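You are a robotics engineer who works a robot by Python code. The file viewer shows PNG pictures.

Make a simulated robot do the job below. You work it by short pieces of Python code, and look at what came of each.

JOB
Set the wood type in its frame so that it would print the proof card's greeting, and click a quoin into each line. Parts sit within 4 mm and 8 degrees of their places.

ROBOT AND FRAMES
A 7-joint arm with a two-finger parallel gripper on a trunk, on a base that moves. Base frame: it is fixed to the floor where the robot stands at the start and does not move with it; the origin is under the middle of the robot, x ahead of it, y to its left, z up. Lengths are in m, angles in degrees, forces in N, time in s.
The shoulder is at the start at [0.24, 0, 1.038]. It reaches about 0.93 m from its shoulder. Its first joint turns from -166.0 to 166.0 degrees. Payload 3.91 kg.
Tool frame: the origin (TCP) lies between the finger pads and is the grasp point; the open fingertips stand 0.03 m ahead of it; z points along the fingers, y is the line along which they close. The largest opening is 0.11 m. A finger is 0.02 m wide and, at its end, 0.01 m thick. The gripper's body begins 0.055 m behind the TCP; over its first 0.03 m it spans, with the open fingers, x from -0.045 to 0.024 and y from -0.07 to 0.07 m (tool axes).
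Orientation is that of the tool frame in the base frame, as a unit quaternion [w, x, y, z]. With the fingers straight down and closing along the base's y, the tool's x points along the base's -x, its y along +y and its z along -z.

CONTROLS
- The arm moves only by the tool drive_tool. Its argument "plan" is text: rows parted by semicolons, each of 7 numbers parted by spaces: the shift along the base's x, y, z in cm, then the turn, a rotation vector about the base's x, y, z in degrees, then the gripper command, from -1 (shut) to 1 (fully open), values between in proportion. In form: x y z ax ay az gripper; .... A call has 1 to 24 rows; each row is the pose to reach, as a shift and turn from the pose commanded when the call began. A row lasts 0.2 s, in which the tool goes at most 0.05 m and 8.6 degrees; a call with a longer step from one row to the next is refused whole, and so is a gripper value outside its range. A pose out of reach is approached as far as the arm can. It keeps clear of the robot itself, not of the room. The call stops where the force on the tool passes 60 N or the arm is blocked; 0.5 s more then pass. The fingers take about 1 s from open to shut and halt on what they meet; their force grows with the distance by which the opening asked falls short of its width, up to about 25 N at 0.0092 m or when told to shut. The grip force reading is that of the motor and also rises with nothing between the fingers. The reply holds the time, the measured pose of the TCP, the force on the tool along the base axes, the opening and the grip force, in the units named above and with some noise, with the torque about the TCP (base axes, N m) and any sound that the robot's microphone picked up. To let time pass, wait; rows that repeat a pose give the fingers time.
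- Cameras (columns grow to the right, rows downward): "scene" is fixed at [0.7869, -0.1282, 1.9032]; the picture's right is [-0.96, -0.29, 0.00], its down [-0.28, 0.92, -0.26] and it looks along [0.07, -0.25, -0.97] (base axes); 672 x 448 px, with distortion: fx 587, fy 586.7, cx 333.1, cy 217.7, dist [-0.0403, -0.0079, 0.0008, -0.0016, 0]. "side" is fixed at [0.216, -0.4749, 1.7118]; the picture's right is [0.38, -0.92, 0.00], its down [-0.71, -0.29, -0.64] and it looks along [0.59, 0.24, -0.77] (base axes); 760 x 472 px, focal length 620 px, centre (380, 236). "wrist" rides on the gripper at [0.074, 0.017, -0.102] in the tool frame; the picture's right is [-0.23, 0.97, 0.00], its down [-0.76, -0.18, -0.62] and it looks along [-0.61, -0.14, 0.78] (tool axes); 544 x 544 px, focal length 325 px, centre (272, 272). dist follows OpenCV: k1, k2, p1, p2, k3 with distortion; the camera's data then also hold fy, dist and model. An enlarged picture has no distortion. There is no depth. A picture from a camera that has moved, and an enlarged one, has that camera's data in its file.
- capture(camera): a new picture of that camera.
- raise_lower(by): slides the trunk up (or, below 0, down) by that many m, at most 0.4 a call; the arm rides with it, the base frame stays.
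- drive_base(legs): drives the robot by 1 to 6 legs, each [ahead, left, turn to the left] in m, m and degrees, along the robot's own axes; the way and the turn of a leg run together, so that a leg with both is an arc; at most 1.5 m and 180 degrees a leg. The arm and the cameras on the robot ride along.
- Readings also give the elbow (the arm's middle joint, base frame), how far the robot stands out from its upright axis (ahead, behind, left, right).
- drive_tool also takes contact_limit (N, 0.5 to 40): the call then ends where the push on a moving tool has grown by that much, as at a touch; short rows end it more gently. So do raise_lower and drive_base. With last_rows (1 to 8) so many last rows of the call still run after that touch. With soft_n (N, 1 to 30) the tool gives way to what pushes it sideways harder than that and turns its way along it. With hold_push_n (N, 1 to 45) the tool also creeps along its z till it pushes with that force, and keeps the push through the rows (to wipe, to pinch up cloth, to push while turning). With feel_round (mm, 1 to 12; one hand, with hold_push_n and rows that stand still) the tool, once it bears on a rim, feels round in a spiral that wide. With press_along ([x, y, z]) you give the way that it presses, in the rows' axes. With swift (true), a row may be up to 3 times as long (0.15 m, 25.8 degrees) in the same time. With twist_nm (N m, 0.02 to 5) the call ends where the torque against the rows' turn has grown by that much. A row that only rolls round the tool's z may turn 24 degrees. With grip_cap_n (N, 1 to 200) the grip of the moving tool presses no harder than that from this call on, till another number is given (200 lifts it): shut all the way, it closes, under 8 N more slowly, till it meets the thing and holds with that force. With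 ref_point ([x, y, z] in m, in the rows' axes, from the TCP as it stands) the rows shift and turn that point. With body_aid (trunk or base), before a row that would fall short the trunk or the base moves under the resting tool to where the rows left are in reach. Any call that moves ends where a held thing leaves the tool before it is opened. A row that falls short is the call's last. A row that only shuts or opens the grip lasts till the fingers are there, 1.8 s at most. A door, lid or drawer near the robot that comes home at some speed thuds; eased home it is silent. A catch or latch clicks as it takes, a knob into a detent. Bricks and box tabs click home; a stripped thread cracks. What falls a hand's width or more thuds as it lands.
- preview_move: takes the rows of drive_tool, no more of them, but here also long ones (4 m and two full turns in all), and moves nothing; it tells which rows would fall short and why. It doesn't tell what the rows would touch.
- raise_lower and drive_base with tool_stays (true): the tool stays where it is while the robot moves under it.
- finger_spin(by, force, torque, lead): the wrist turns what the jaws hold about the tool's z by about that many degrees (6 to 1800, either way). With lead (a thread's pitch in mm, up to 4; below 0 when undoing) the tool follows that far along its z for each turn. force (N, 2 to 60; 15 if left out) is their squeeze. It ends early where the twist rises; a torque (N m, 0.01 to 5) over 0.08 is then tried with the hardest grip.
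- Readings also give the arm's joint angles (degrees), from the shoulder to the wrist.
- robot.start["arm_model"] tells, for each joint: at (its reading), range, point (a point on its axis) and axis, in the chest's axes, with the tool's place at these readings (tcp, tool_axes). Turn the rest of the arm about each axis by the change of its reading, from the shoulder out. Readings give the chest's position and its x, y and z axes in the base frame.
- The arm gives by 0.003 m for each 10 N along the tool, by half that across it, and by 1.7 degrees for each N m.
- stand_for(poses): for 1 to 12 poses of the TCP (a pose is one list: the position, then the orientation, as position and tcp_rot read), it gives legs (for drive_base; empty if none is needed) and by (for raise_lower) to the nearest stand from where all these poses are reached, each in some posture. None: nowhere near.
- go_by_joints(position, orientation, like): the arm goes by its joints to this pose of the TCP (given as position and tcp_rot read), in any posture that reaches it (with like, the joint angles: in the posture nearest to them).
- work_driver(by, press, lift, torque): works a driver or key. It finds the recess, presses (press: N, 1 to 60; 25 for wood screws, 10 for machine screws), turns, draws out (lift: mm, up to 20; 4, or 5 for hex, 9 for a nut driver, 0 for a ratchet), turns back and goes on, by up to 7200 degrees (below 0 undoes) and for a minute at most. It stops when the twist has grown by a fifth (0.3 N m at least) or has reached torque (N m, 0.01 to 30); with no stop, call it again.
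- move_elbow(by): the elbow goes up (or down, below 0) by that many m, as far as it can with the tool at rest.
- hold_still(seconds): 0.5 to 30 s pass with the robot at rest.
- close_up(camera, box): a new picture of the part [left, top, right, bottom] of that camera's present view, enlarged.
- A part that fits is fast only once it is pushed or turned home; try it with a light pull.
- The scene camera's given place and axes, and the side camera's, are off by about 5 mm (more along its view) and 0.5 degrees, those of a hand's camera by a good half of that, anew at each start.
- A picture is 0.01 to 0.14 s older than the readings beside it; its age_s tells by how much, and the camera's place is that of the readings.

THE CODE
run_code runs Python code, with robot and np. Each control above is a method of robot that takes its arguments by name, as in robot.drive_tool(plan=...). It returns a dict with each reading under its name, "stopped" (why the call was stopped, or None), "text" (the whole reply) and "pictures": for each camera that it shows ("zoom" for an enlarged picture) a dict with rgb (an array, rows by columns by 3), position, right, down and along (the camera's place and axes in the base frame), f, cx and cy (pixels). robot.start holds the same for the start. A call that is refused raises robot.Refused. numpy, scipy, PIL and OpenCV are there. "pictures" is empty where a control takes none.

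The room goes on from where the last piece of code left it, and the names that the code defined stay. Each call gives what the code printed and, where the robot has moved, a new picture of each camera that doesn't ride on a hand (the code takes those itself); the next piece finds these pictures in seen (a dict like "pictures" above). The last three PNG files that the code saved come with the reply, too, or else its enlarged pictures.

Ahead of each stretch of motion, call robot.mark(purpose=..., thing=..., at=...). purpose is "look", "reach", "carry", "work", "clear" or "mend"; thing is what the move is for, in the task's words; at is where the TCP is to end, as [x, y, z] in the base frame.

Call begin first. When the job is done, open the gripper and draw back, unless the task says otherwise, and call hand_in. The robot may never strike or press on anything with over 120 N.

Request:
begin()

```text
The code runs in /workdir/runs/start0.
clock: 0.0
position: [0.5256, 0.1097, 1.0171]
tcp_rot: [0.001, 0.0, 1.0, 0.001]
ft_force: [-0.2, 0.4, 1.3]
moment: [0.01, -0.01, -0.04]
opening: 0.1098
grip_force: 0.2
joint angles: [-86.4, 95.4, 58.4, 132.1, 63.6, 108.9, 128.3]
elbow: [0.2914, 0.3577, 1.0891]
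trunk travel left (down, up): [-0.553, 0.129]
robot x, y, heading: [-0.0005, -0.0027, -0.0]
stands out: [0.576, 0.34, 0.422, 0.34]
chest position: [0.1405, -0.0009, 1.0399]
chest axes: [[1.0, 0.0, 0.0], [0.0, 1.0, 0.0], [0.0, 0.0, 1.0]]
at 0 s; pictures: scene, side
```

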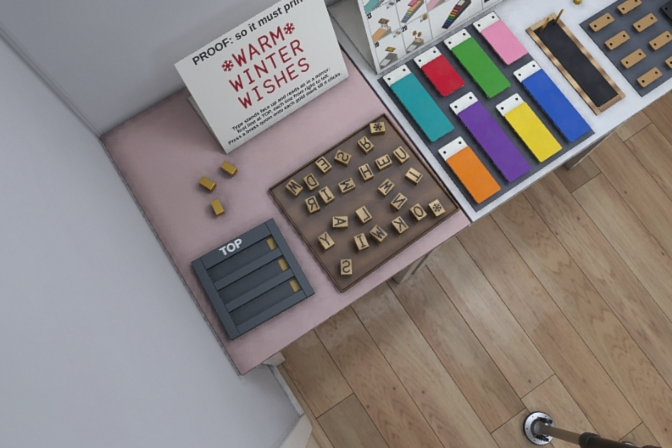

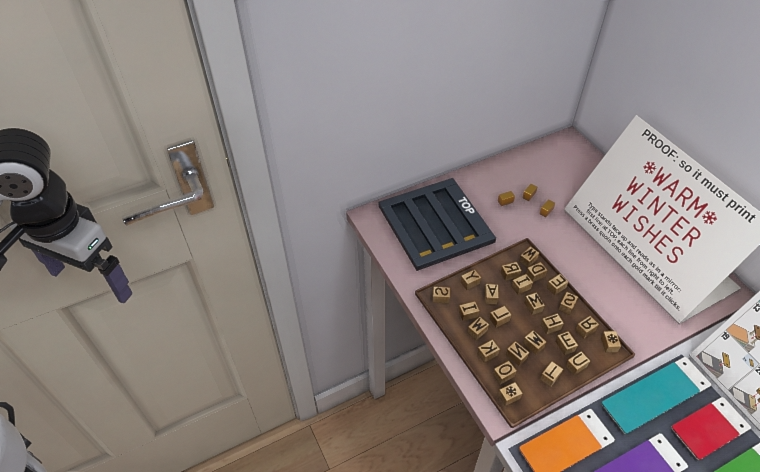

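```python
import numpy as np, json
from PIL import Image
print(robot.start.keys())
for k,v in robot.start.items():
    if k!='pictures': print(k, v)
def save(p,name): Image.fromarray(p['rgb']).save(name)
r=robot.close_up(camera='scene',box=[160,0,370,160]); save(r['pictures']['zoom'],'a.png')
print({k:v for k,v in r['pictures']['zoom'].items() if k!='rgb'}, r['pictures']['zoom']['rgb'].shape)
r=robot.close_up(camera='scene',box=[260,105,470,300]); save(r['pictures']['zoom'],'b.png')
r=robot.close_up(camera='scene',box=[170,150,330,350]); save(r['pictures']['zoom'],'c.png')
```

```text
dict_keys(['stopped', 'text', 'clock', 'position', 'tcp_rot', 'ft_force', 'moment', 'opening', 'grip_force', 'joint angles', 'elbow', 'trunk travel left (down, up)', 'robot x, y, heading', 'stands out', 'chest position', 'chest axes', 'pictures', 'arm_model'])
stopped None
text clock: 0.0
position: [0.5256, 0.1097, 1.0171]
tcp_rot: [0.001, 0.0, 1.0, 0.001]
ft_force: [-0.2, 0.4, 1.3]
moment: [0.01, -0.01, -0.04]
opening: 0.1098
grip_force: 0.2
joint angles: [-86.4, 95.4, 58.4, 132.1, 63.6, 108.9, 128.3]
elbow: [0.2914, 0.3577, 1.0891]
trunk travel left (down, up): [-0.553, 0.129]
robot x, y, heading: [-0.0005, -0.0027, -0.0]
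stands out: [0.576, 0.34, 0.422, 0.34]
chest position: [0.1405, -0.0009, 1.0399]
chest axes: [[1.0, 0.0, 0.0], [0.0, 1.0, 0.0], [0.0, 0.0, 1.0]]
clock 0.0
position [0.5256, 0.1097, 1.0171]
tcp_rot [0.001, 0.0, 1.0, 0.001]
ft_force [-0.2, 0.4, 1.3]
moment [0.01, -0.01, -0.04]
opening 0.1098
grip_force 0.2
joint angles [-86.4, 95.4, 58.4, 132.1, 63.6, 108.9, 128.3]
elbow [0.2914, 0.3577, 1.0891]
trunk travel left (down, up) [-0.553, 0.129]
robot x, y, heading [-0.0005, -0.0027, -0.0]
stands out [0.576, 0.34, 0.422, 0.34]
chest position [0.1405, -0.0009, 1.0399]
chest axes [[1.0, 0.0, 0.0], [0.0, 1.0, 0.0], [0.0, 0.0, 1.0]]
arm_model {'at': [-86.4, 95.44, 58.38, 132.13, 63.62, 108.88, 128.27], 'range': [[-164.0, 164.0], [-66.0, 124.0], [-147.0, 147.0], [2.0, 147.0], [-164.0, 164.0], [-115.0, 115.0], [-172.0, 172.0]], 'point': [[0.1, 0.0, 0.1], [0.1, 0.0, 0.0], [0.1068, 0.1073, 0.0102], [0.1524, 0.354, 0.0525], [0.2416, 0.292, 0.1046], [0.385, 0.1101, 0.1838], [0.385, 0.1101, 0.1138]], 'axis': [[0.0, 0.0, -1.0], [0.998, -0.0629, 0.0], [0.0626, 0.9935, 0.0948], [0.5283, 0.0476, -0.8477], [0.586, -0.7429, 0.3235], [0.7851, 0.6193, 0.0001], [0.0, 0.0001, -1.0]], 'slides': [False, False, False, False, False, False, False], 'tcp': [0.385, 0.1101, -0.0212], 'tool_axes': [[-1.0, 0.0001, 0.0], [0.0001, 1.0, 0.0001], [0.0, 0.0001, -1.0]]}
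{'position': array([ 0.7869, -0.1282,  1.9032]), 'right': array([-0.9579, -0.2871,  0.    ]), 'down': array([-0.2771,  0.9247, -0.261 ]), 'along': array([ 0.0749, -0.25  , -0.9653]), 'f': 1621.4, 'cx': 525.5, 'cy': 607.4, 'age_s': 0.117} (448, 672, 3)
at 0 s; pictures: a.png, b.png, c.png
```

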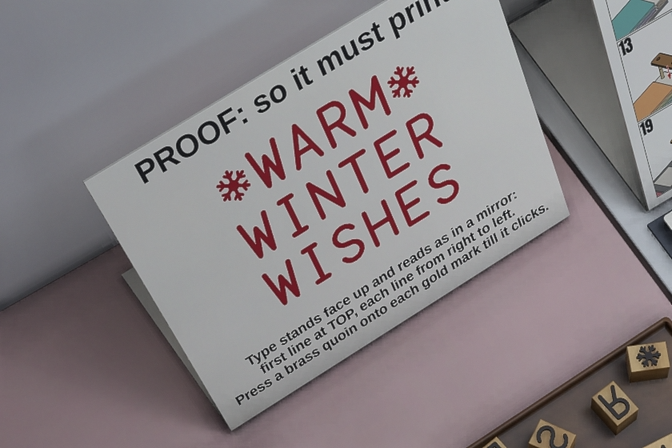

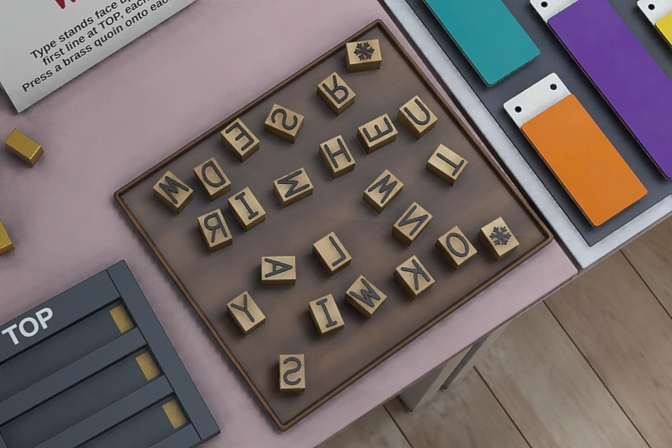

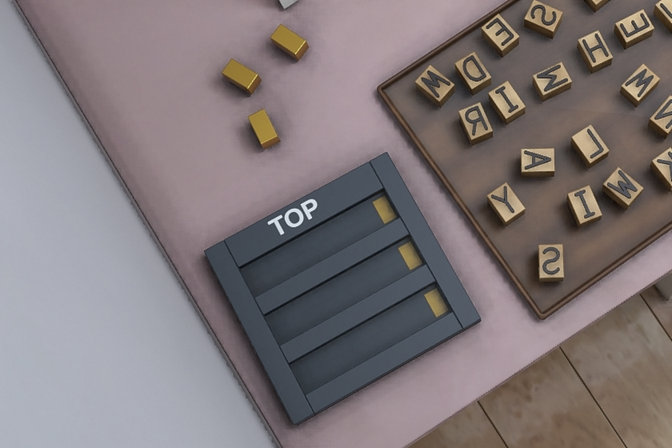

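```python
Z={}
def zoom(cam,box,name=None):
    r=robot.close_up(camera=cam,box=box); p=r['pictures']['zoom']
    if name: save(p,name+'.png'); Z[name]=p
    return p
zoom('scene',[278,150,390,225],'s1')
zoom('scene',[340,110,452,185],'s2')
zoom('scene',[340,170,452,245],'s3')
```

```text
at 0 s; pictures: s1.png, s2.png, s3.png
```

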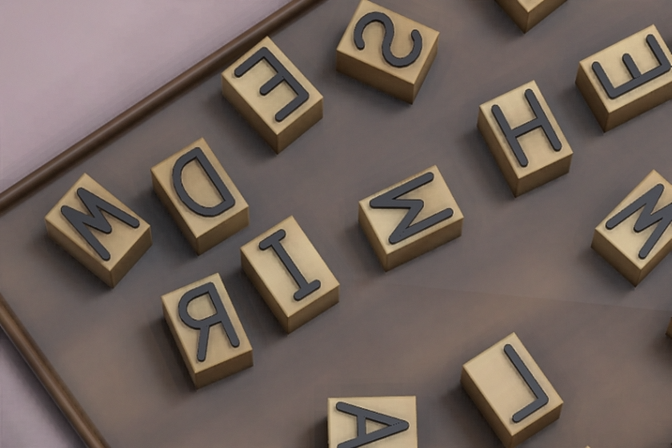

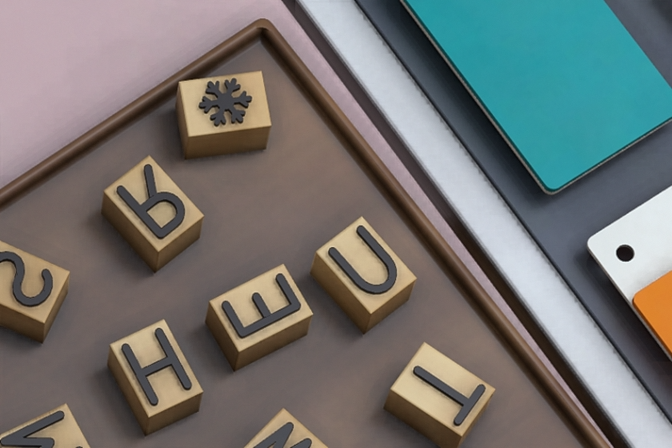

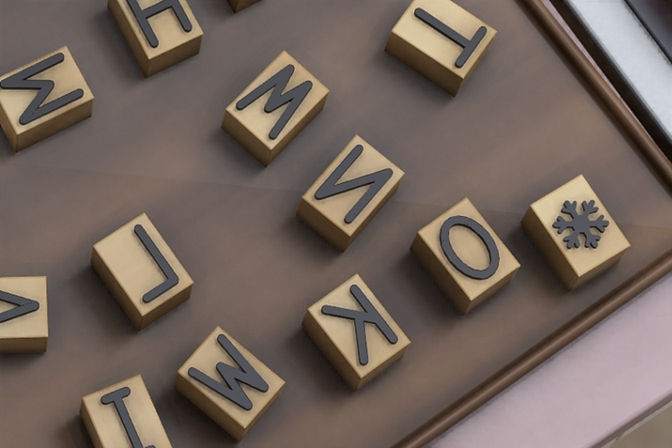

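```python
zoom('scene',[300,205,412,280],'s4')
zoom('side',[370,170,505,275],'d1')
zoom('side',[410,230,640,430],'d2')
```

```text
at 0 s; pictures: s4.png, d1.png, d2.png
```

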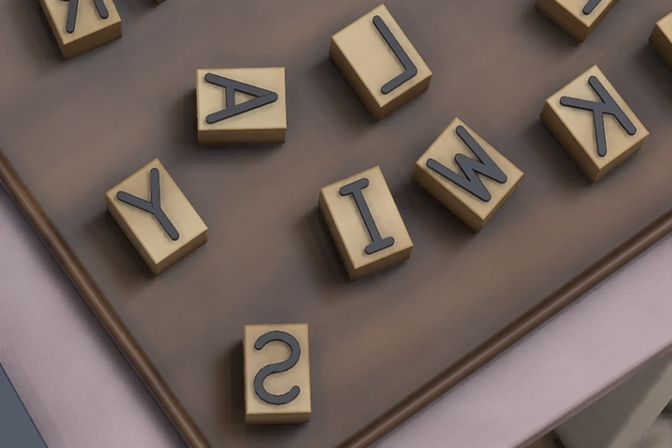

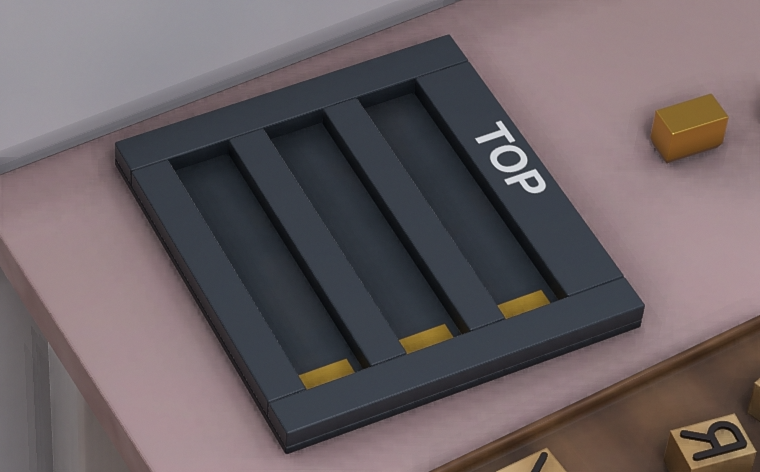

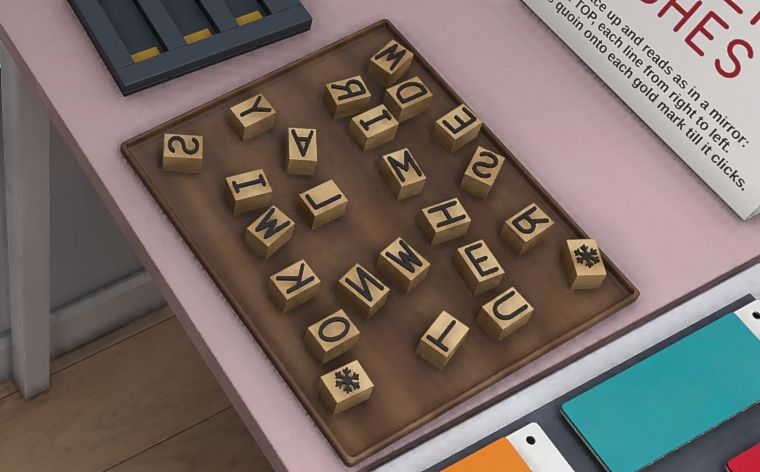

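```python
zoom('scene',[180,210,330,345],'f1')
zoom('scene',[180,150,270,225],'q1')
zoom('side',[480,165,580,230],'q2')
def ray(p,u,v):
    d=p['along']+p['right']*(u-p['cx'])/p['f']+p['down']*(v-p['cy'])/p['f']
    return np.array(p['position'],float), d/np.linalg.norm(d)
def onz(p,u,v,z):
    o,d=ray(p,u,v); return o+d*(z-o[2])/d[2]
def proj(p,X):
    X=np.atleast_2d(X)-p['position']; z=X@p['along']
    return np.stack([p['cx']+p['f']*(X@p['right'])/z,p['cy']+p['f']*(X@p['down'])/z],-1)
def tri(*obs):
    A=np.zeros((3,3));b=np.zeros(3);R=[]
    for p,u,v in obs:
        o,d=ray(p,u,v);M=np.eye(3)-np.outer(d,d);A+=M;b+=M@o;R.append((o,M))
    X=np.linalg.solve(A,b)
    return X,[float(np.linalg.norm(M@(X-o))) for o,M in R]
for n in Z: print(n,Z[n]['f'],Z[n]['cx'],Z[n]['cy'],Z[n]['rgb'].shape)
```

```text
s1 3497.9 330.3 404.3 (448, 672, 3)
s2 3482.2 -39.0 642.1 (448, 672, 3)
s3 3493.9 -39.5 284.9 (448, 672, 3)
s4 3497.9 199.1 75.9 (448, 672, 3)
d1 2786.9 121.5 296.7 (472, 760, 3)
d2 1463.1 37.8 14.2 (472, 760, 3)
f1 1941.1 594.8 25.5 (448, 672, 3)
q1 3493.9 980.3 404.4 (448, 672, 3)
q2 4501.9 -709.2 515.6 (472, 760, 3)
at 0 s; pictures: f1.png, q1.png, q2.png
```

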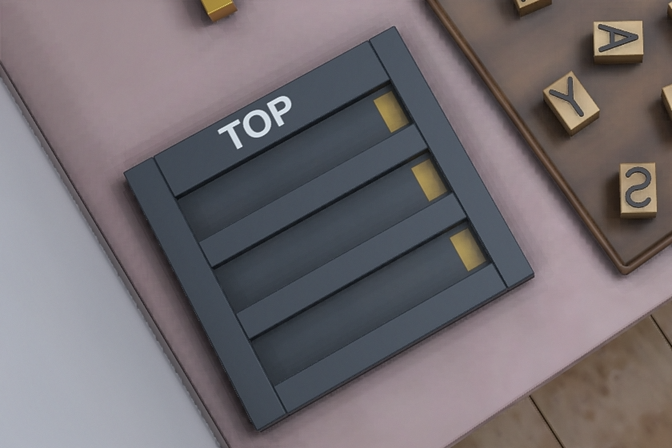

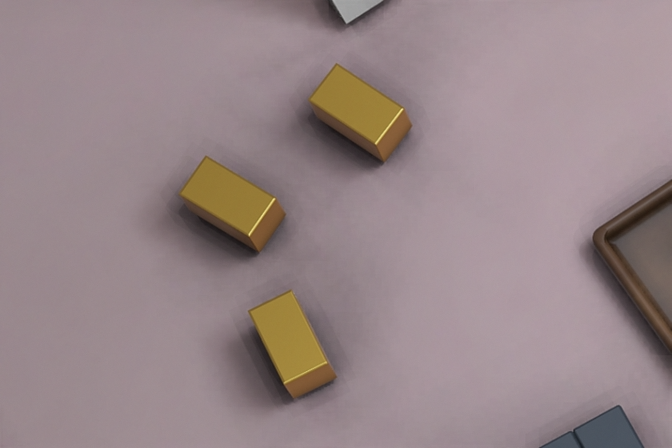

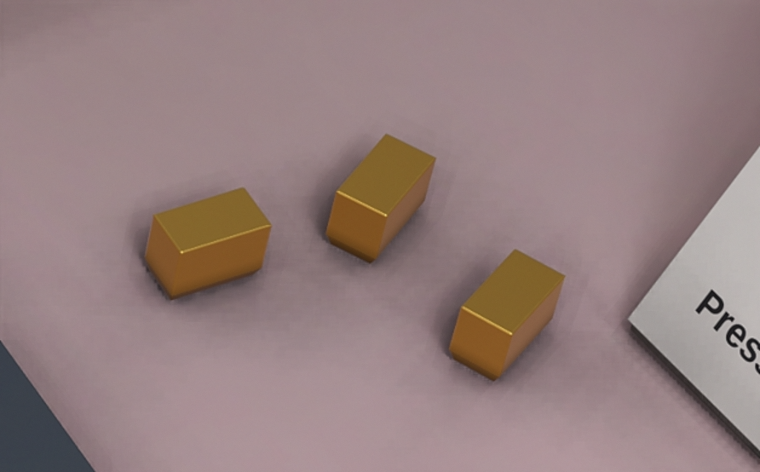

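```python
np.set_printoptions(precision=4,suppress=True,linewidth=150)
F=[((125,172),(450,35)),((395,26),(644,305)),((534,274),(288,434)),((259,428),(116,143))]
P=[]
for a,b in F:
    X,e=tri((Z['f1'],*a),(Z['d1'],*b));P.append(X);print(X,e)
for i in range(4): print(np.linalg.norm(P[i]-P[(i+1)%4]), np.degrees(np.arctan2(*(P[(i+1)%4]-P[i])[[1,0]])))
Q=[((249,310),(244,188)),((291,291),(271,225)),((328,362),(182,252)),((284,383),(154,214)),((294,399),(146,260)),((336,377),(172,298))]
P=[]
for a,b in Q:
    X,e=tri((Z['q1'],*a),(Z['q2'],*b));P.append(X);print(X,e)
for i in range(4): print(np.linalg.norm(P[i]-P[(i+1)%4]))
# S piece in tray
for a,b in [((245,324),(203,134)),((308,323),(203,152)),((310,411),(163,154)),((245,414),(165,134))]:
    print(tri((Z['s4'],*a),(Z['d2'],*b)))
```

```text
[ 1.1094 -0.2596  0.8069] [0.00904129757100046, 0.009041297571000247]
[ 0.9875 -0.3858  0.8074] [0.008220459185224908, 0.008220459185224743]
[ 0.8671 -0.2704  0.8073] [0.00850560089253724, 0.008505600892537305]
[ 0.9876 -0.1449  0.8094] [0.008569157289259274, 0.008569157289259331]
0.17551452330810308 -133.9989515442715
0.16687232599107565 136.2162964076541
0.17398201316902503 46.13976025833696
0.16732474997927718 -43.255076027837916
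[ 1.1131 -0.3809  0.8123] [0.008580154469479798, 0.008580154469479821]
[ 1.1023 -0.3912  0.812 ] [0.00875741529645247, 0.008757415296452483]
[ 1.0823 -0.3715  0.8131] [0.008607798365838436, 0.008607798365838415]
[ 1.0937 -0.3606  0.8128] [0.008497531131041495, 0.008497531131041302]
[ 1.0941 -0.3607  0.7938] [0.008889463972324674, 0.008889463972324626]
[ 1.0832 -0.3715  0.7937] [0.00854213880187084, 0.008542138801870984]
0.014924966149117945
0.028065072540263723
0.01569131796181776
0.028067907353982596
(array([ 0.8374, -0.3425,  0.8214]), [0.008031864452958939, 0.008031864452958844])
(array([ 0.8186, -0.3479,  0.8262]), [0.008411010557324253, 0.008411010557324237])
(array([ 0.81  , -0.3213,  0.8209]), [0.007485339543457667, 0.0074853395434577325])
(array([ 0.8295, -0.3157,  0.8173]), [0.008061509474783748, 0.008061509474783762])
at 0 s; pictures: none, as the robot has not moved
```

```python
import cv2
SC=robot.start['pictures']['scene']; SD=robot.start['pictures']['side']
print({k:v for k,v in SC.items() if k!='rgb'})
def undist(u,v):
    K=np.array([[587,0,333.1],[0,586.7,217.7],[0,0,1]]);D=np.array([-0.0403,-0.0079,0.0008,-0.0016,0])
    x=cv2.undistortPoints(np.array([[[u,v]]],float),K,D)[0,0]
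    return SC['cx']+x[0]*SC['f'],SC['cy']+x[1]*SC['f']
th=np.radians(-43.8)
V=np.array([np.cos(th),np.sin(th),0]);U=np.array([np.sin(th),-np.cos(th),0])
def uv(X): return np.array([X@U,X@V,X[2]])
for nm,a,b in [('tbl FL',(240,374),(347,209)),('tbl BL',(101,135),(573,126)),('tbl FR',(471,223),(493,441)),('tray FL',(342,292),(416,293)),('tray BL',(269,190),(529,238)),('tray BR',(384,113),(634,355)),('tray FR',(459,208),(512,427)),('card bl',(226,153),(565,209)),('card br',(349,77),(681,322)),('card tl',(175,65),(637,116))]:
    X,e=tri((SC,*undist(*a)),(SD,*b));print(nm,X,uv(X),round(e[0],4))
for nm,b in [('base1',(316,412)),('base2',(368,393)),('doorframe',(298,418)),('door',(150,471))]:
    X=onz(SD,*b,0);print(nm,X,uv(X))
for z in (0.95,1.0,1.05):
  for nm,b in [('handle tip',(124,220)),('handle elbow',(198,193)),('handle base',(190,176))]:
    X=onz(SD,*b,z);print(nm,X,uv(X))
for nm,b in [('pole',(537,428)),('leg',(398,281)),('leg',(570,166))]:
    X=onz(SC,*undist(*b),0);print(nm,X,uv(X))
zoom('side',[0,110,200,330],'g1')
zoom('scene',[480,340,672,448],'g2')
```

```text
{'position': array([ 0.7869, -0.1282,  1.9032]), 'right': array([-0.9579, -0.2871,  0.    ]), 'down': array([-0.2771,  0.9247, -0.261 ]), 'along': array([ 0.0749, -0.25  , -0.9653]), 'f': 587.0, 'cx': 333.1, 'cy': 217.7, 'fy': 586.7, 'dist': array([-0.0403, -0.0079,  0.0008, -0.0016,  0.    ]), 'model': 'radial', 'age_s': 0.117}
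tbl FL [ 0.9545 -0.0902  0.7993] [-0.5955  0.7513  0.7993] 0.0086
tbl BL [ 1.3845 -0.4562  0.7919] [-0.629   1.3151  0.7919] 0.0085
tbl FR [ 0.6133 -0.4893  0.7919] [-0.0713  0.7813  0.7919] 0.0062
tray FL [ 0.8186 -0.2873  0.7973] [-0.3592  0.7897  0.7973] 0.008
tray BL [ 1.0141 -0.4412  0.8018] [-0.3835  1.0374  0.8018] 0.0103
tray BR [ 0.8388 -0.6644  0.7989] [-0.101   1.0652  0.7989] 0.0065
tray FR [ 0.6435 -0.5104  0.7968] [-0.077   0.8177  0.7968] 0.0059
card bl [ 1.123  -0.4913  0.7942] [-0.4227  1.1506  0.7942] 0.0084
card br [ 0.9318 -0.7265  0.7992] [-0.1206  1.1754  0.7992] 0.0101
card tl [ 1.2068 -0.5604  0.9866] [-0.4308  1.2589  0.9866] 0.0084
base1 [ 0.8487 -0.0128  0.    ] [-0.5782  0.6214  0.    ]
base2 [ 0.9609 -0.1292 -0.    ] [-0.5718  0.783  -0.    ]
doorframe [0.8125 0.0272 0.    ] [-0.5819  0.5676  0.    ]
door [ 0.5233  0.3313 -0.    ] [-0.6013  0.1483 -0.    ]
handle tip [0.6751 0.1671 0.95  ] [-0.5879  0.3716  0.95  ]
handle elbow [0.7732 0.0891 0.95  ] [-0.5995  0.4964  0.95  ]
handle base [0.8028 0.1247 0.95  ] [-0.6456  0.4931  0.95  ]
handle tip [0.645 0.125 1.   ] [-0.5366  0.379   1.    ]
handle elbow [0.7367 0.0521 1.    ] [-0.5475  0.4956  1.    ]
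handle base [0.7643 0.0853 1.    ] [-0.5906  0.4926  1.    ]
handle tip [0.6148 0.0828 1.05  ] [-0.4853  0.3864  1.05  ]
handle elbow [0.7001 0.0151 1.05  ] [-0.4954  0.4949  1.05  ]
handle base [0.7258 0.046  1.05  ] [-0.5355  0.492   1.05  ]
pole [ 0.136  -0.1568  0.    ] [0.019  0.2067 0.    ]
leg [ 0.6699 -0.4767  0.    ] [-0.1196  0.8134  0.    ]
leg [ 0.1997 -1.0359  0.    ] [0.6095 0.8611 0.    ]
at 0 s; pictures: g1.png, g2.png
```

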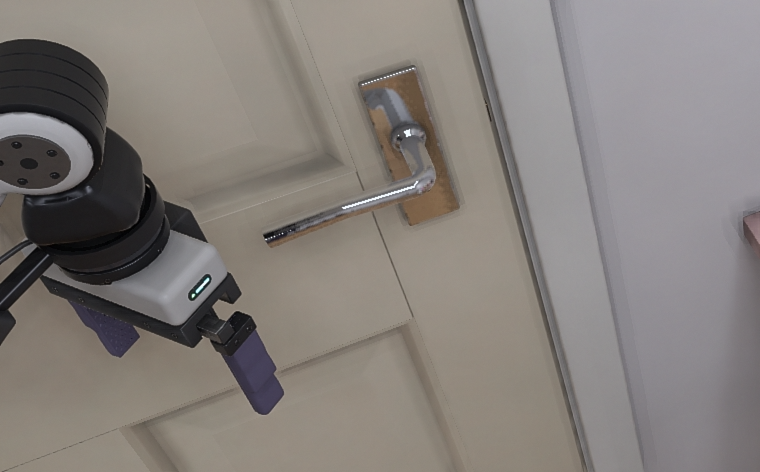

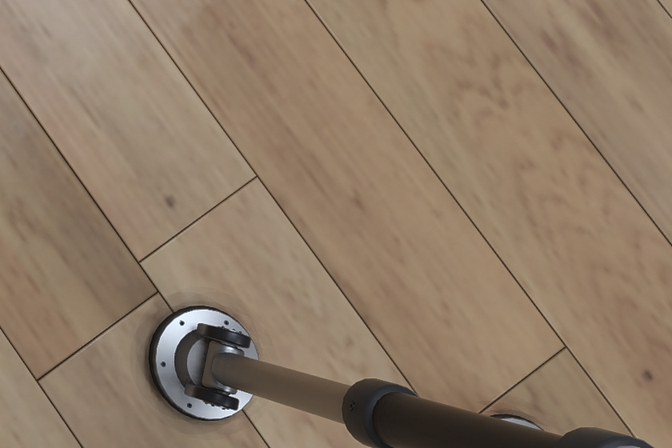

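```python
zoom('scene',[510,395,672,448],'g2')
zoom('side',[0,330,140,472],'g3')
r=robot.capture(camera='wrist'); W0=r['pictures']['wrist']; save(W0,'w.png')
print({k:v for k,v in W0.items() if k!='rgb'})
```

```text
{'position': array([0.4529, 0.128 , 1.1191]), 'right': array([0.2272, 0.9738, 0.    ]), 'down': array([ 0.7617, -0.1777,  0.6231]), 'along': array([ 0.6068, -0.1416, -0.7822]), 'f': 325.1, 'cx': 272.0, 'cy': 272.0, 'age_s': 0.12}
at 0 s; pictures: g2.png, g3.png, w.png
```

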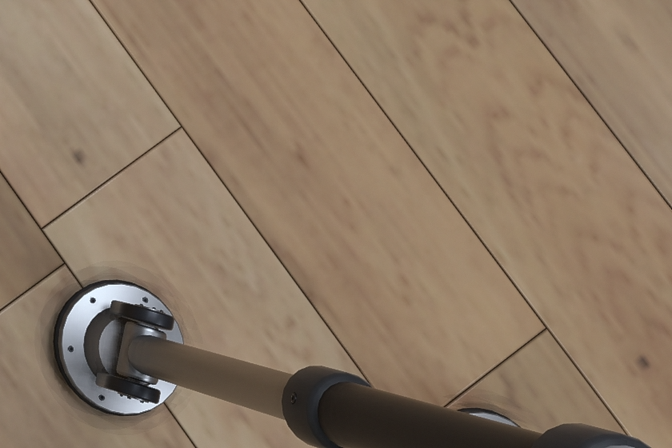

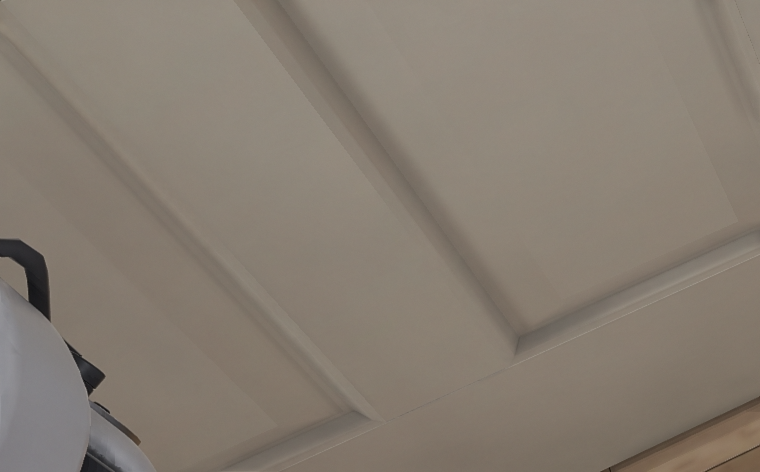

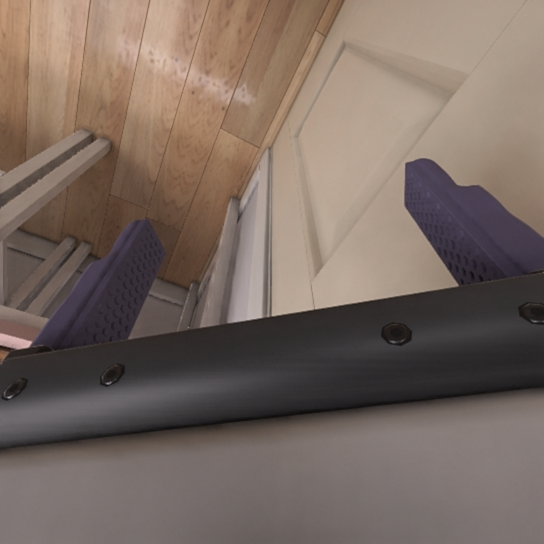

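```python
# tiles at 6x of the scene camera and the side camera
tilesS=[];tilesD=[]
for l in (180,250,320,380):
    for t in (105,155,205,255,285):
        tilesS.append(zoom('scene',[l,t,l+112,t+74.67]))
for l in (360,440,520):
    for t in (165,215,265,315,365):
        tilesD.append(zoom('side',[l,t,l+126.7,t+78.7]))
def ortho(tiles,z,u0,u1,v0,v1,res,U=U,V=V):
    us=np.arange(u0,u1,res); vs=np.arange(v1,v0,-res)
    X=us[None,:,None]*U+vs[:,None,None]*V+np.array([0,0,z])
    out=np.zeros((len(vs),len(us),3),np.float32);best=np.zeros((len(vs),len(us)))
    for p in tiles:
        q=proj(p,X.reshape(-1,3)).reshape(len(vs),len(us),2).astype(np.float32)
        h,w=p['rgb'].shape[:2]
        m=np.minimum(np.minimum(q[...,0],w-1-q[...,0]),np.minimum(q[...,1],h-1-q[...,1]))
        im=cv2.remap(p['rgb'],q[...,0]-0.5,q[...,1]-0.5,cv2.INTER_CUBIC)
        k=m>best; out[k]=im[k]; best[k]=m[k]
    return out.astype(np.uint8)
O=ortho(tilesS,0.818,-0.40,-0.06,0.78,1.08,0.0003); Image.fromarray(O).save('o1.png')
O2=ortho(tilesS,0.808,-0.64,-0.40,0.78,1.14,0.0003); Image.fromarray(O2).save('o2.png')
```

```text
at 0 s; pictures: o1.png, o2.png
```

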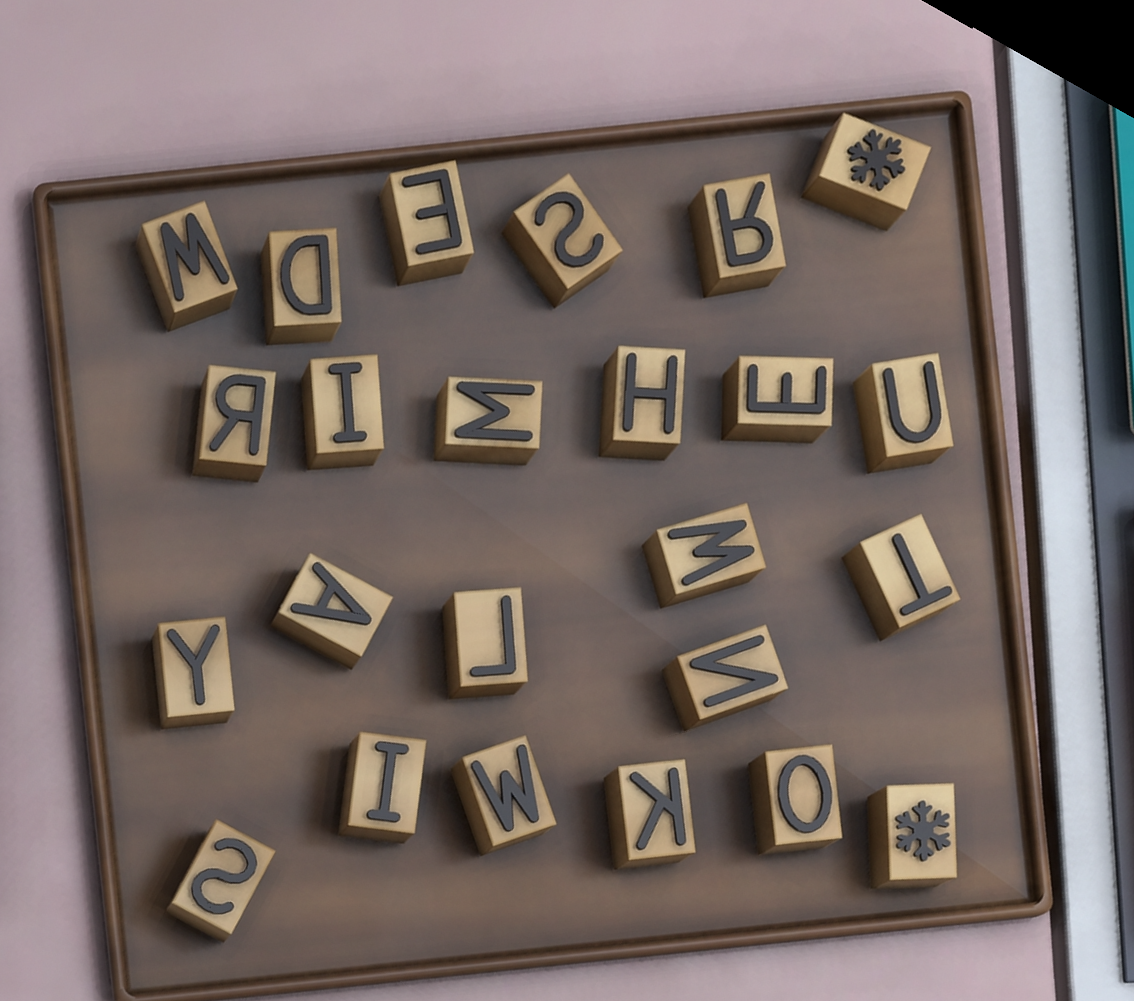

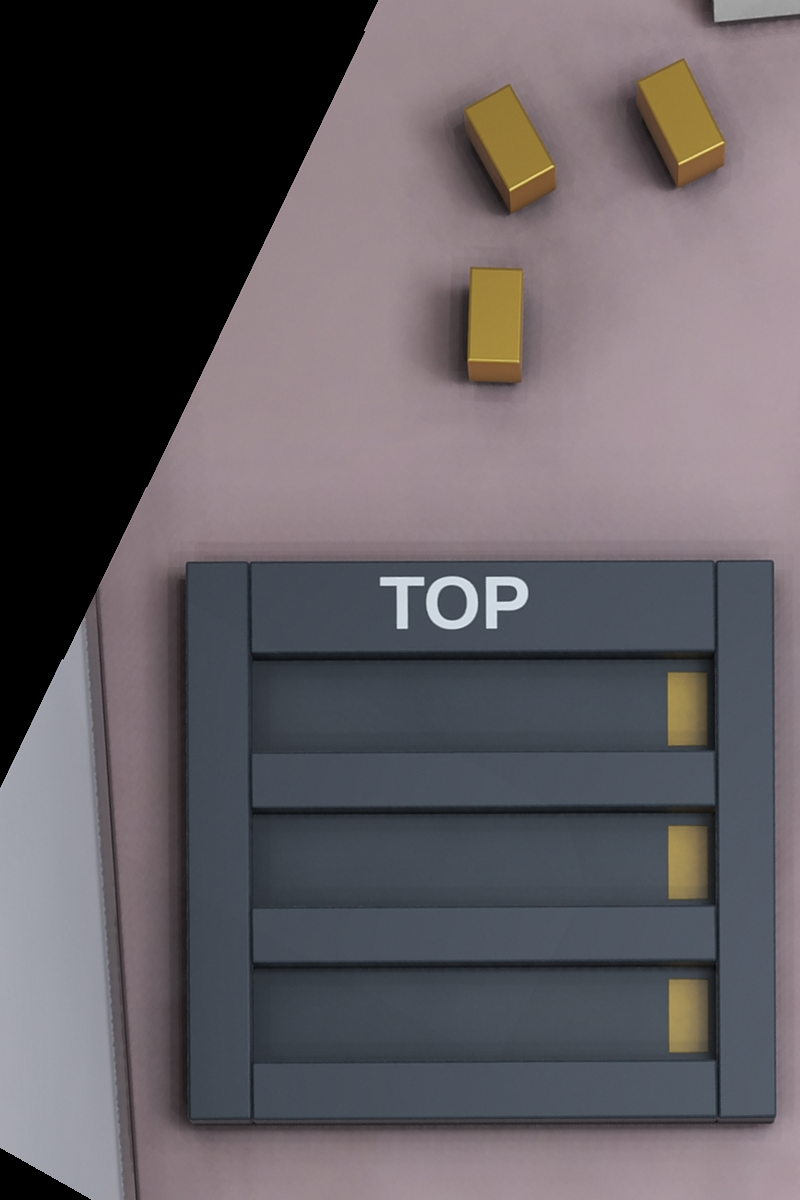

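```python
from scipy.optimize import least_squares
from scipy.ndimage import map_coordinates, gaussian_filter
# name: (px,py in o1, angle of the letter's UP direction, CCW from V)
init={'W1':(189,257,199),'D':(307,275,2),'E1':(429,211,10),'S1':(566,236,34),'R2':(744,222,187),'X1':(875,160,68),
'R1':(240,415,-6),'I1':(347,402,3),'M':(495,411,88),'H':(651,391,-2),'E2':(786,390,-91),'U':(912,404,9),
'W2':(711,546,107),'T':(910,571,208),'A':(340,603,-120),'L':(492,636,3),'Y':(196,667,4),'N':(733,668,-72),
'I2':(390,783,-7),'W3':(510,788,19),'K':(657,808,6),'O':(804,794,6),'X2':(922,830,1),'S2':(221,875,-31)}
PC={}
for n,(a,b,t) in init.items():
    X=(-0.40+0.0003*a)*U+(1.08-0.0003*b)*V
    PC[n]=np.array([X[0],X[1],np.degrees(th)+t])
def axes(yaw):
    a=np.radians(yaw); up=np.array([np.cos(a),np.sin(a),0]); return np.array([np.sin(a),-np.cos(a),0]),up
def corners(pose,z,w=0.02,l=0.028):
    r,u=axes(pose[2]); c=np.array([pose[0],pose[1],z])
    return np.array([c-r*w/2+u*l/2,c+r*w/2+u*l/2,c+r*w/2-u*l/2,c-r*w/2-u*l/2])
def gray(p,ch=None):
    key='g%s'%str(ch)
    if key not in p:
        im=p['rgb'].astype(np.float32)
        p[key]=gaussian_filter(im@np.array(ch if ch else (0.5,0.4,0.1),np.float32),0.7)
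    return p[key]
def edge(p,A,B,inside,rng=0.0015,pol=1,ch=None,t0=0.15,t1=0.85,n=15,minq=3):
    """find image line near the projected 3D segment AB; pol=+1: brighter on 'inside' (a 3D direction) side. returns 2 image points, strength"""
    a,b=proj(p,[A,B]); m=(A+B)/2; mi=proj(p,[m,m+inside*0.001])
    d=(b-a); L=np.linalg.norm(d); d/=L; nn=np.array([-d[1],d[0]])
    if nn@(mi[1]-mi[0])<0: nn=-nn
    s=p['f']/((m-p['position'])@p['along']); R=max(2.0,rng*s)
    ts=np.linspace(t0,t1,n); offs=np.arange(-R,R+0.01,0.25)
    h,w=p['rgb'].shape[:2]; G=gray(p,ch); dl=max(0.6,0.00012*s)
    pts=a+np.outer(ts*L,d)
    if pts.min()<R+2 or (pts[:,0]>w-R-2).any() or (pts[:,1]>h-R-2).any(): return None
    Q=pts[:,None,:]+offs[None,:,None]*nn-0.5
    f=lambda Q: map_coordinates(G,[Q[...,1],Q[...,0]],order=1)
    g=(f(Q+dl*nn)-f(Q-dl*nn))*pol
    best=None
    for sl in np.arange(-0.09,0.0901,0.004):
        sh=sl*(ts-0.5)*L/0.25
        prof=np.mean([np.interp(np.arange(len(offs))+sh[i],np.arange(len(offs)),g[i],left=0,right=0) for i in range(n)],0)
        k=prof.argmax()
        if best is None or prof[k]>best[0]: best=(prof[k],sl,k,prof)
    q,sl,k,prof=best
    if q<minq or k==0 or k==len(offs)-1: return None
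    o=offs[k]+0.25*0.5*(prof[k-1]-prof[k+1])/(prof[k-1]-2*prof[k]+prof[k+1])
    return np.array([a+t*L*d+(o+sl*(t-0.5)*L)*nn for t in (t0+0.1,t1-0.1)]),q
def besttile(tiles,X):
    sc=[]
    for p in tiles:
        q=proj(p,X)[0];h,w=p['rgb'].shape[:2]; sc.append(min(q[0],w-q[0],q[1],h-q[1]))
    return tiles[int(np.argmax(sc))],max(sc)
def top_obs(p,pose,z,w=0.02,l=0.028,rng=0.0015,which=range(4),**k):
    C=corners(pose,z,w,l);c=C.mean(0);out=[]
    for i in which:
        A,B=C[i],C[(i+1)%4];ins=c-(A+B)/2;ins/=np.linalg.norm(ins)
        e=edge(p,A,B,ins,rng,**k)
        if e: out.append((i,e[0],e[1]))
    return out
def linedist(p,A,B,pts):
    o=p['position'];n=np.cross(A-o,B-o);n/=np.linalg.norm(n)
    d=p['along']+np.outer((pts[:,0]-p['cx'])/p['f'],p['right'])+np.outer((pts[:,1]-p['cy'])/p['f'],p['down'])
    return (d@n)*(((A+B)/2-o)@p['along'])
def fit_top(p,pose,z,w=0.02,l=0.028,free=True,rng=0.0015,**k):
    x=np.r_[pose,w,l]
    for it in range(2):
        ob=top_obs(p,x[:3],z,x[3],x[4],rng if it==0 else 0.0007,**k)
        def res(y):
            C=corners(y[:3],z,y[3],y[4])
            return np.concatenate([linedist(p,C[i],C[(i+1)%4],pts)*1000 for i,pts,q in ob]+[(y[3:]-[w,l])*(10 if free else 1e4),(y[:3]-pose)*[10,10,0.01]])
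        s=least_squares(res,x,x_scale=[.001,.001,1,.001,.001]);x=s.x
    return x,len(ob),np.abs(s.fun).max()
PS={}
for n in PC:
    p,m=besttile(tilesS,np.r_[PC[n][:2],0.818])
    x,k,e=fit_top(p,PC[n],0.818); PS[n]=x[:3]
    print(n,x[:2],round(x[2]-np.degrees(th),1),x[3:]*1000,k,round(e,2))
```

```text
W1 [ 0.9615 -0.4466] 200.4 [20.0444 28.1053] 4 0.01
D [ 0.9331 -0.4673] 3.3 [20.1001 28.0731] 4 0.01
E1 [ 0.9207 -0.508 ] 11.3 [20.127  28.3258] 4 0.02
S1 [ 0.8885 -0.5339] 34.8 [20.0988 28.1303] 4 0.07
R2 [ 0.853  -0.5732] 190.1 [20.1065 28.1427] 4 0.03
X1 [ 0.8398 -0.6148] 68.6 [20.2041 28.1315] 4 0.02
R1 [ 0.9172 -0.424 ] -5.8 [20.0879 28.2045] 4 0.02
I1 [ 0.897  -0.4501] 4.1 [20.1172 28.1996] 4 0.02
M [ 0.8646 -0.48  ] 87.2 [20.051  28.1345] 4 0.02
H [ 0.8362 -0.5174] -3.3 [20.0843 28.2264] 4 0.01
E2 [ 0.8088 -0.5477] -91.5 [20.1912 28.1612] 4 0.01
U [ 0.7793 -0.5723] 9.2 [20.0594 28.2417] 4 0.02
W2 [ 0.7899 -0.4989] 106.6 [20.0832 28.0911] 4 0.02
T [ 0.7439 -0.5374] 204.7 [20.129  28.1655] 4 0.03
A [ 0.8559 -0.4059] -118.1 [20.1229 28.2937] 4 0.07
L [ 0.8167 -0.4329] 4.1 [20.0832 28.185 ] 4 0.02
Y [ 0.8713 -0.3628] 5.7 [20.056  28.1306] 4 0.02
N [ 0.7588 -0.4779] -70.2 [20.0736 28.1492] 4 0.02
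I2 [ 0.8066 -0.3801] -7.1 [20.0797 28.1138] 4 0.02
W3 [ 0.7795 -0.4049] 19.2 [19.9976 28.1182] 4 0.01
K [ 0.7448 -0.433 ] 6.4 [20.0778 28.1766] 4 0.0
O [ 0.7175 -0.4678] 6.2 [20.0847 28.1625] 4 0.02
X2 [ 0.685  -0.4858] 1.9 [20.0767 28.2106] 4 0.01
S2 [ 0.8203 -0.3252] -28.2 [20.1888 28.1113] 4 0.03
at 0 s; pictures: none, as the robot has not moved
```

```python
from scipy.spatial.transform import Rotation as Rot
def toolR(yaw,tilt=0):
    r,u=axes(yaw);b=np.radians(tilt);Zv=np.array([0,0,1.])
    x=np.cos(b)*r-np.sin(b)*Zv; z=-np.cos(b)*Zv-np.sin(b)*r
    return np.stack([x,np.cross(z,x),z],1)
def quat(R):
    q=Rot.from_matrix(R).as_quat(); return [float(q[3]),float(q[0]),float(q[1]),float(q[2])]
def qR(q): return Rot.from_quat([q[1],q[2],q[3],q[0]]).as_matrix()
TH=np.degrees(th)
def W(u,v,z): return u*U+v*V+np.array([0,0,z])
keys=[(W(-0.55,0.836,0.85),toolR(TH,10)),(W(-0.55,0.93,0.85),toolR(TH,10)),(W(-0.487,1.10,0.84),toolR(TH+28)),(np.r_[PS['X2'][:2],0.85],toolR(PS['X2'][2])),(np.r_[PS['X1'][:2],0.85],toolR(PS['X1'][2])),(np.r_[PS['S2'][:2],0.85],toolR(PS['S2'][2])),(np.r_[PS['T'][:2],0.85],toolR(PS['T'][2]))]
r=robot.stand_for(poses=[list(map(float,p))+quat(R) for p,R in keys]);print(r['text'])
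AM=robot.start['arm_model']
def fk(q,chest=np.zeros(3),Rc=np.eye(3)):
    R=np.eye(3);t=np.zeros(3);pts=[]
    for i in range(7):
        a=np.array(AM['axis'][i]);a/=np.linalg.norm(a);p=np.array(AM['point'][i])
        pts.append(chest+Rc@(R@p+t))
        Ri=Rot.from_rotvec(a*np.radians(q[i]-AM['at'][i])).as_matrix()
        t=t+R@(p-Ri@p);R=R@Ri
    return chest+Rc@(R@np.array(AM['tcp'])+t),Rc@R@np.array(AM['tool_axes']).T,np.array(pts)
RG=np.array(AM['range'])
def ik(p,R,q0,chest,Rc,q2=None):
    def res(q):
        a,b,_=fk(q,chest,Rc)
        return np.r_[(a-p)*100,Rot.from_matrix(b@R.T).as_rotvec()*20,(q-q0)*0.0005,0 if q2 is None else (q[1]-q2)*0.01]
    s=least_squares(res,np.clip(q0,RG[:,0]+.1,RG[:,1]-.1),bounds=(RG[:,0],RG[:,1]));return s.x,np.linalg.norm(s.fun[:6])
for bx,by,h in [(0.24,-0.272,-19),(0.27,-0.26,-22)]:
    Rc=Rot.from_euler('z',h,degrees=True).as_matrix();ch=np.array([bx,by,0])+Rc@np.array([0.14,0,1.04])
    print('stand',uv(np.array([bx,by,0])),'shoulder',uv(ch+Rc@[0.1,0,0]))
    for p,R in keys:
        q,e=ik(p,R,np.array([-70,100,70,110,60,90,60.]),ch,Rc,105)
        print(np.round(q),round(e,3),uv(fk(q,ch,Rc)[2][3]))
```

```text
legs: [[0.375, -0.15, 0.0]]
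by: 0.1
stand [0.0302 0.3615 0.    ] shoulder [-0.0705  0.5794  1.04  ]
[-84. 105. 101. 101.  87.  75.  99.] 0.0 [-0.4119  0.4972  1.1263]
[-69. 105. 104.  88.  84.  75.  97.] 0.0 [-0.4221  0.5878  1.1243]
[-39. 105. 118.  57.  62.  76.  76.] 0.0 [-0.3722  0.7642  1.115 ]
[-61. 105.  91. 147.  81.  78.  28.] 1.039 [-0.4151  0.6406  1.131 ]
[-39. 105.  98. 113.  79.  77. -25.] 0.0 [-0.369   0.7635  1.1283]
[-89. 105.  94. 133.  81.  77. 101.] 0.0 [-0.4033  0.4704  1.1304]
[-49.  98.  91. 140.  90.  87. 172.] 3.757 [-0.4035  0.7121  1.0876]
stand [0.0008 0.3748 0.    ] shoulder [-0.0883  0.5977  1.04  ]
[-91. 105. 100. 106.  88.  75.  97.] 0.0 [-0.4237  0.494   1.1271]
[-76. 105. 102.  95.  86.  76.  94.] 0.0 [-0.4395  0.5838  1.1254]
[-47. 105. 113.  66.  67.  76.  70.] 0.0 [-0.4041  0.7556  1.1184]
[-61. 104.  91. 147.  78.  79.  25.] 2.524 [-0.4294  0.6789  1.1289]
[-42. 105.  97. 117.  80.  77. -29.] 0.0 [-0.3874  0.7808  1.1288]
[-95. 105.  93. 137.  82.  77.  99.] 0.0 [-0.4155  0.4732  1.131 ]
[-52.  91.  88. 142.  90.  93. 172.] 2.584 [-0.4237  0.733   1.0484]
at 0 s; pictures: scene, side
```

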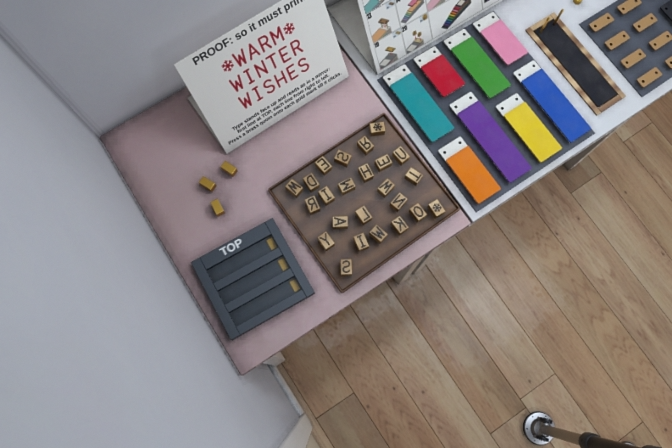

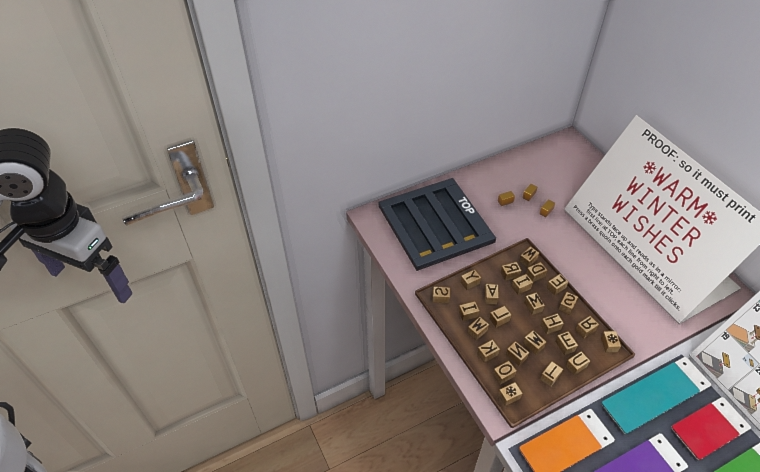

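```python
need=['X1','X2','W1','W2','W3','A','R1','R2','M','I1','I2','N','T','E1','E2','S1','S2','H']
def stand(su,sv,h):
    Rc=Rot.from_euler('z',h,degrees=True).as_matrix(); b=W(su,sv,0)-Rc@[0.24,0,0]
    return b,b+Rc@np.array([0.14,0,1.04]),Rc
RG0=RG.copy(); RG[6]=[-400,400]
for su,sv in [(-0.09,0.545),(-0.06,0.545),(-0.04,0.56)]:
    b,ch,Rc=stand(su,sv,-19);print('stand',su,sv,b,uv(b))
    for n in ['X2','T','A','W1','R2','E2','N']:
        s=''
        for q2 in (92,105,120):
            q,e=ik(np.r_[PS[n][:2],0.85],toolR(PS[n][2]),np.array([-70,100,70,110,60,90,0.]),ch,Rc,q2)
            s+=' | q2 %d q1 %d q4 %d q7 %d e%.2f'%(q[1],q[0],q[3],q[6],e)
        print(n,s)
    q,e=ik(*keys[2],np.array([-70,100,70,110,60,90,0.]),ch,Rc,105);print('quoin',np.round(q),e)
RG[:]=RG0
```

```text
stand -0.09 0.545 [ 0.2287 -0.2341  0.    ] [0.0107 0.3271 0.    ]
X2  | q2 92 q1 -54 q4 144 q7 22 e0.00 | q2 104 q1 -54 q4 144 q7 23 e0.00 | q2 119 q1 -52 q4 144 q7 26 e0.00
T  | q2 92 q1 -46 q4 130 q7 -174 e0.00 | q2 105 q1 -45 q4 130 q7 -172 e0.00 | q2 119 q1 -43 q4 130 q7 -169 e0.00
A  | q2 92 q1 -66 q4 121 q7 -182 e0.00 | q2 105 q1 -66 q4 121 q7 -180 e0.00 | q2 120 q1 -63 q4 121 q7 -176 e0.00
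W1  | q2 92 q1 -53 q4 98 q7 -130 e0.00 | q2 104 q1 -52 q4 98 q7 -128 e0.00 | q2 119 q1 -46 q4 98 q7 -122 e0.00
R2  | q2 92 q1 -40 q4 108 q7 -144 e0.00 | q2 104 q1 -39 q4 108 q7 -142 e0.00 | q2 119 q1 -34 q4 108 q7 -137 e0.00
E2  | q2 92 q1 -45 q4 119 q7 131 e0.00 | q2 104 q1 -44 q4 119 q7 133 e0.00 | q2 119 q1 -41 q4 119 q7 137 e0.00
N  | q2 92 q1 -57 q4 134 q7 108 e0.00 | q2 104 q1 -57 q4 134 q7 109 e0.00 | q2 119 q1 -55 q4 134 q7 112 e0.00
quoin [-32. 104. 122.  50.  57.  76.  77.] 0.0003077054223461782
stand -0.06 0.545 [ 0.208  -0.2558  0.    ] [0.0407 0.3271 0.    ]
X2  | q2 92 q1 -59 q4 143 q7 28 e0.00 | q2 104 q1 -59 q4 143 q7 30 e0.00 | q2 119 q1 -58 q4 143 q7 33 e0.00
T  | q2 92 q1 -50 q4 129 q7 -169 e0.00 | q2 105 q1 -50 q4 129 q7 -167 e0.00 | q2 119 q1 -47 q4 129 q7 -164 e0.00
A  | q2 92 q1 -68 q4 118 q7 -177 e0.00 | q2 105 q1 -68 q4 118 q7 -175 e0.00 | q2 120 q1 -64 q4 118 q7 -171 e0.00
W1  | q2 92 q1 -54 q4 94 q7 -126 e0.00 | q2 104 q1 -53 q4 94 q7 -124 e0.00 | q2 119 q1 -47 q4 94 q7 -117 e0.00
R2  | q2 92 q1 -43 q4 107 q7 -139 e0.00 | q2 104 q1 -42 q4 107 q7 -138 e0.00 | q2 119 q1 -37 q4 107 q7 -133 e0.00
E2  | q2 92 q1 -48 q4 118 q7 136 e0.00 | q2 104 q1 -47 q4 118 q7 137 e0.00 | q2 119 q1 -44 q4 118 q7 142 e0.00
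N  | q2 92 q1 -61 q4 132 q7 113 e0.00 | q2 104 q1 -61 q4 132 q7 115 e0.00 | q2 119 q1 -58 q4 132 q7 118 e0.00
quoin [-28. 104. 131.  40.  49.  77.  85.] 0.0005832263508282861
stand -0.04 0.56 [ 0.2049 -0.2806  0.    ] [0.0607 0.3421 0.    ]
X2  | q2 92 q1 -64 q4 145 q7 32 e0.00 | q2 104 q1 -65 q4 145 q7 34 e0.00 | q2 119 q1 -63 q4 145 q7 36 e0.00
T  | q2 92 q1 -55 q4 131 q7 -166 e0.00 | q2 105 q1 -54 q4 131 q7 -165 e0.00 | q2 119 q1 -52 q4 131 q7 -161 e0.00
A  | q2 92 q1 -72 q4 118 q7 -173 e0.00 | q2 105 q1 -71 q4 118 q7 -172 e0.00 | q2 120 q1 -68 q4 118 q7 -168 e0.00
W1  | q2 92 q1 -57 q4 95 q7 -123 e0.00 | q2 104 q1 -55 q4 95 q7 -121 e0.00 | q2 119 q1 -50 q4 95 q7 -115 e0.00
R2  | q2 92 q1 -46 q4 109 q7 -138 e0.00 | q2 104 q1 -45 q4 109 q7 -136 e0.00 | q2 119 q1 -41 q4 109 q7 -131 e0.00
E2  | q2 92 q1 -52 q4 119 q7 138 e0.00 | q2 104 q1 -51 q4 119 q7 140 e0.00 | q2 119 q1 -48 q4 119 q7 144 e0.00
N  | q2 92 q1 -65 q4 133 q7 117 e0.00 | q2 104 q1 -65 q4 133 q7 118 e0.00 | q2 119 q1 -63 q4 133 q7 121 e0.00
quoin [-30. 104. 132.  40.  48.  77.  87.] 0.0006065957828402317
at 0 s; pictures: none, as the robot has not moved
```

```python
b,ch,Rc=stand(-0.04,0.55,-19)
hh=np.radians(-19); d=Rot.from_euler('z',-hh/2).as_matrix()@(b-np.array([0,-0.001,0]))/np.sinc(hh/2/np.pi)
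tcp=b+Rc@np.array([0.5256,0.11,1.017]); print(b,d,tcp)
robot.mark(purpose='reach',thing='wood type',at=[float(x) for x in tcp])
r=robot.drive_base(legs=[[float(d[0]),float(d[1]),-19]])
print(r['text']); print(r['pictures'].keys())
c=robot.capture(camera='wrist'); print(c.keys()); print(c['text']); save(c['pictures']['wrist'],'w.png')
```

```text
[ 0.1977 -0.2737  0.    ] [ 0.2411 -0.2374  0.    ] [ 0.7305 -0.3408  1.017 ]
clock: 2.6
position: [0.727, -0.3407, 1.0164]
tcp_rot: [0.0, 0.163, 0.987, -0.001]
ft_force: [0.5, -0.6, 0.5]
moment: [0.0, 0.03, 0.03]
opening: 0.1098
grip_force: 0.2
joint angles: [-86.4, 95.5, 58.4, 132.1, 63.6, 108.9, 128.3]
elbow: [0.5828, -0.0323, 1.0926]
trunk travel left (down, up): [-0.553, 0.129]
robot x, y, heading: [0.1931, -0.2753, -18.9]
stands out: [0.576, 0.34, 0.423, 0.34]
chest position: [0.3271, -0.32, 1.0372]
chest axes: [[0.9469, -0.3216, 0.0001], [0.3216, 0.9469, -0.0001], [-0.0001, 0.0001, 1.0]]
dict_keys([])
dict_keys(['stopped', 'text', 'taken', 'pictures'])
taken
at 3 s; pictures: scene, side, w.png
```

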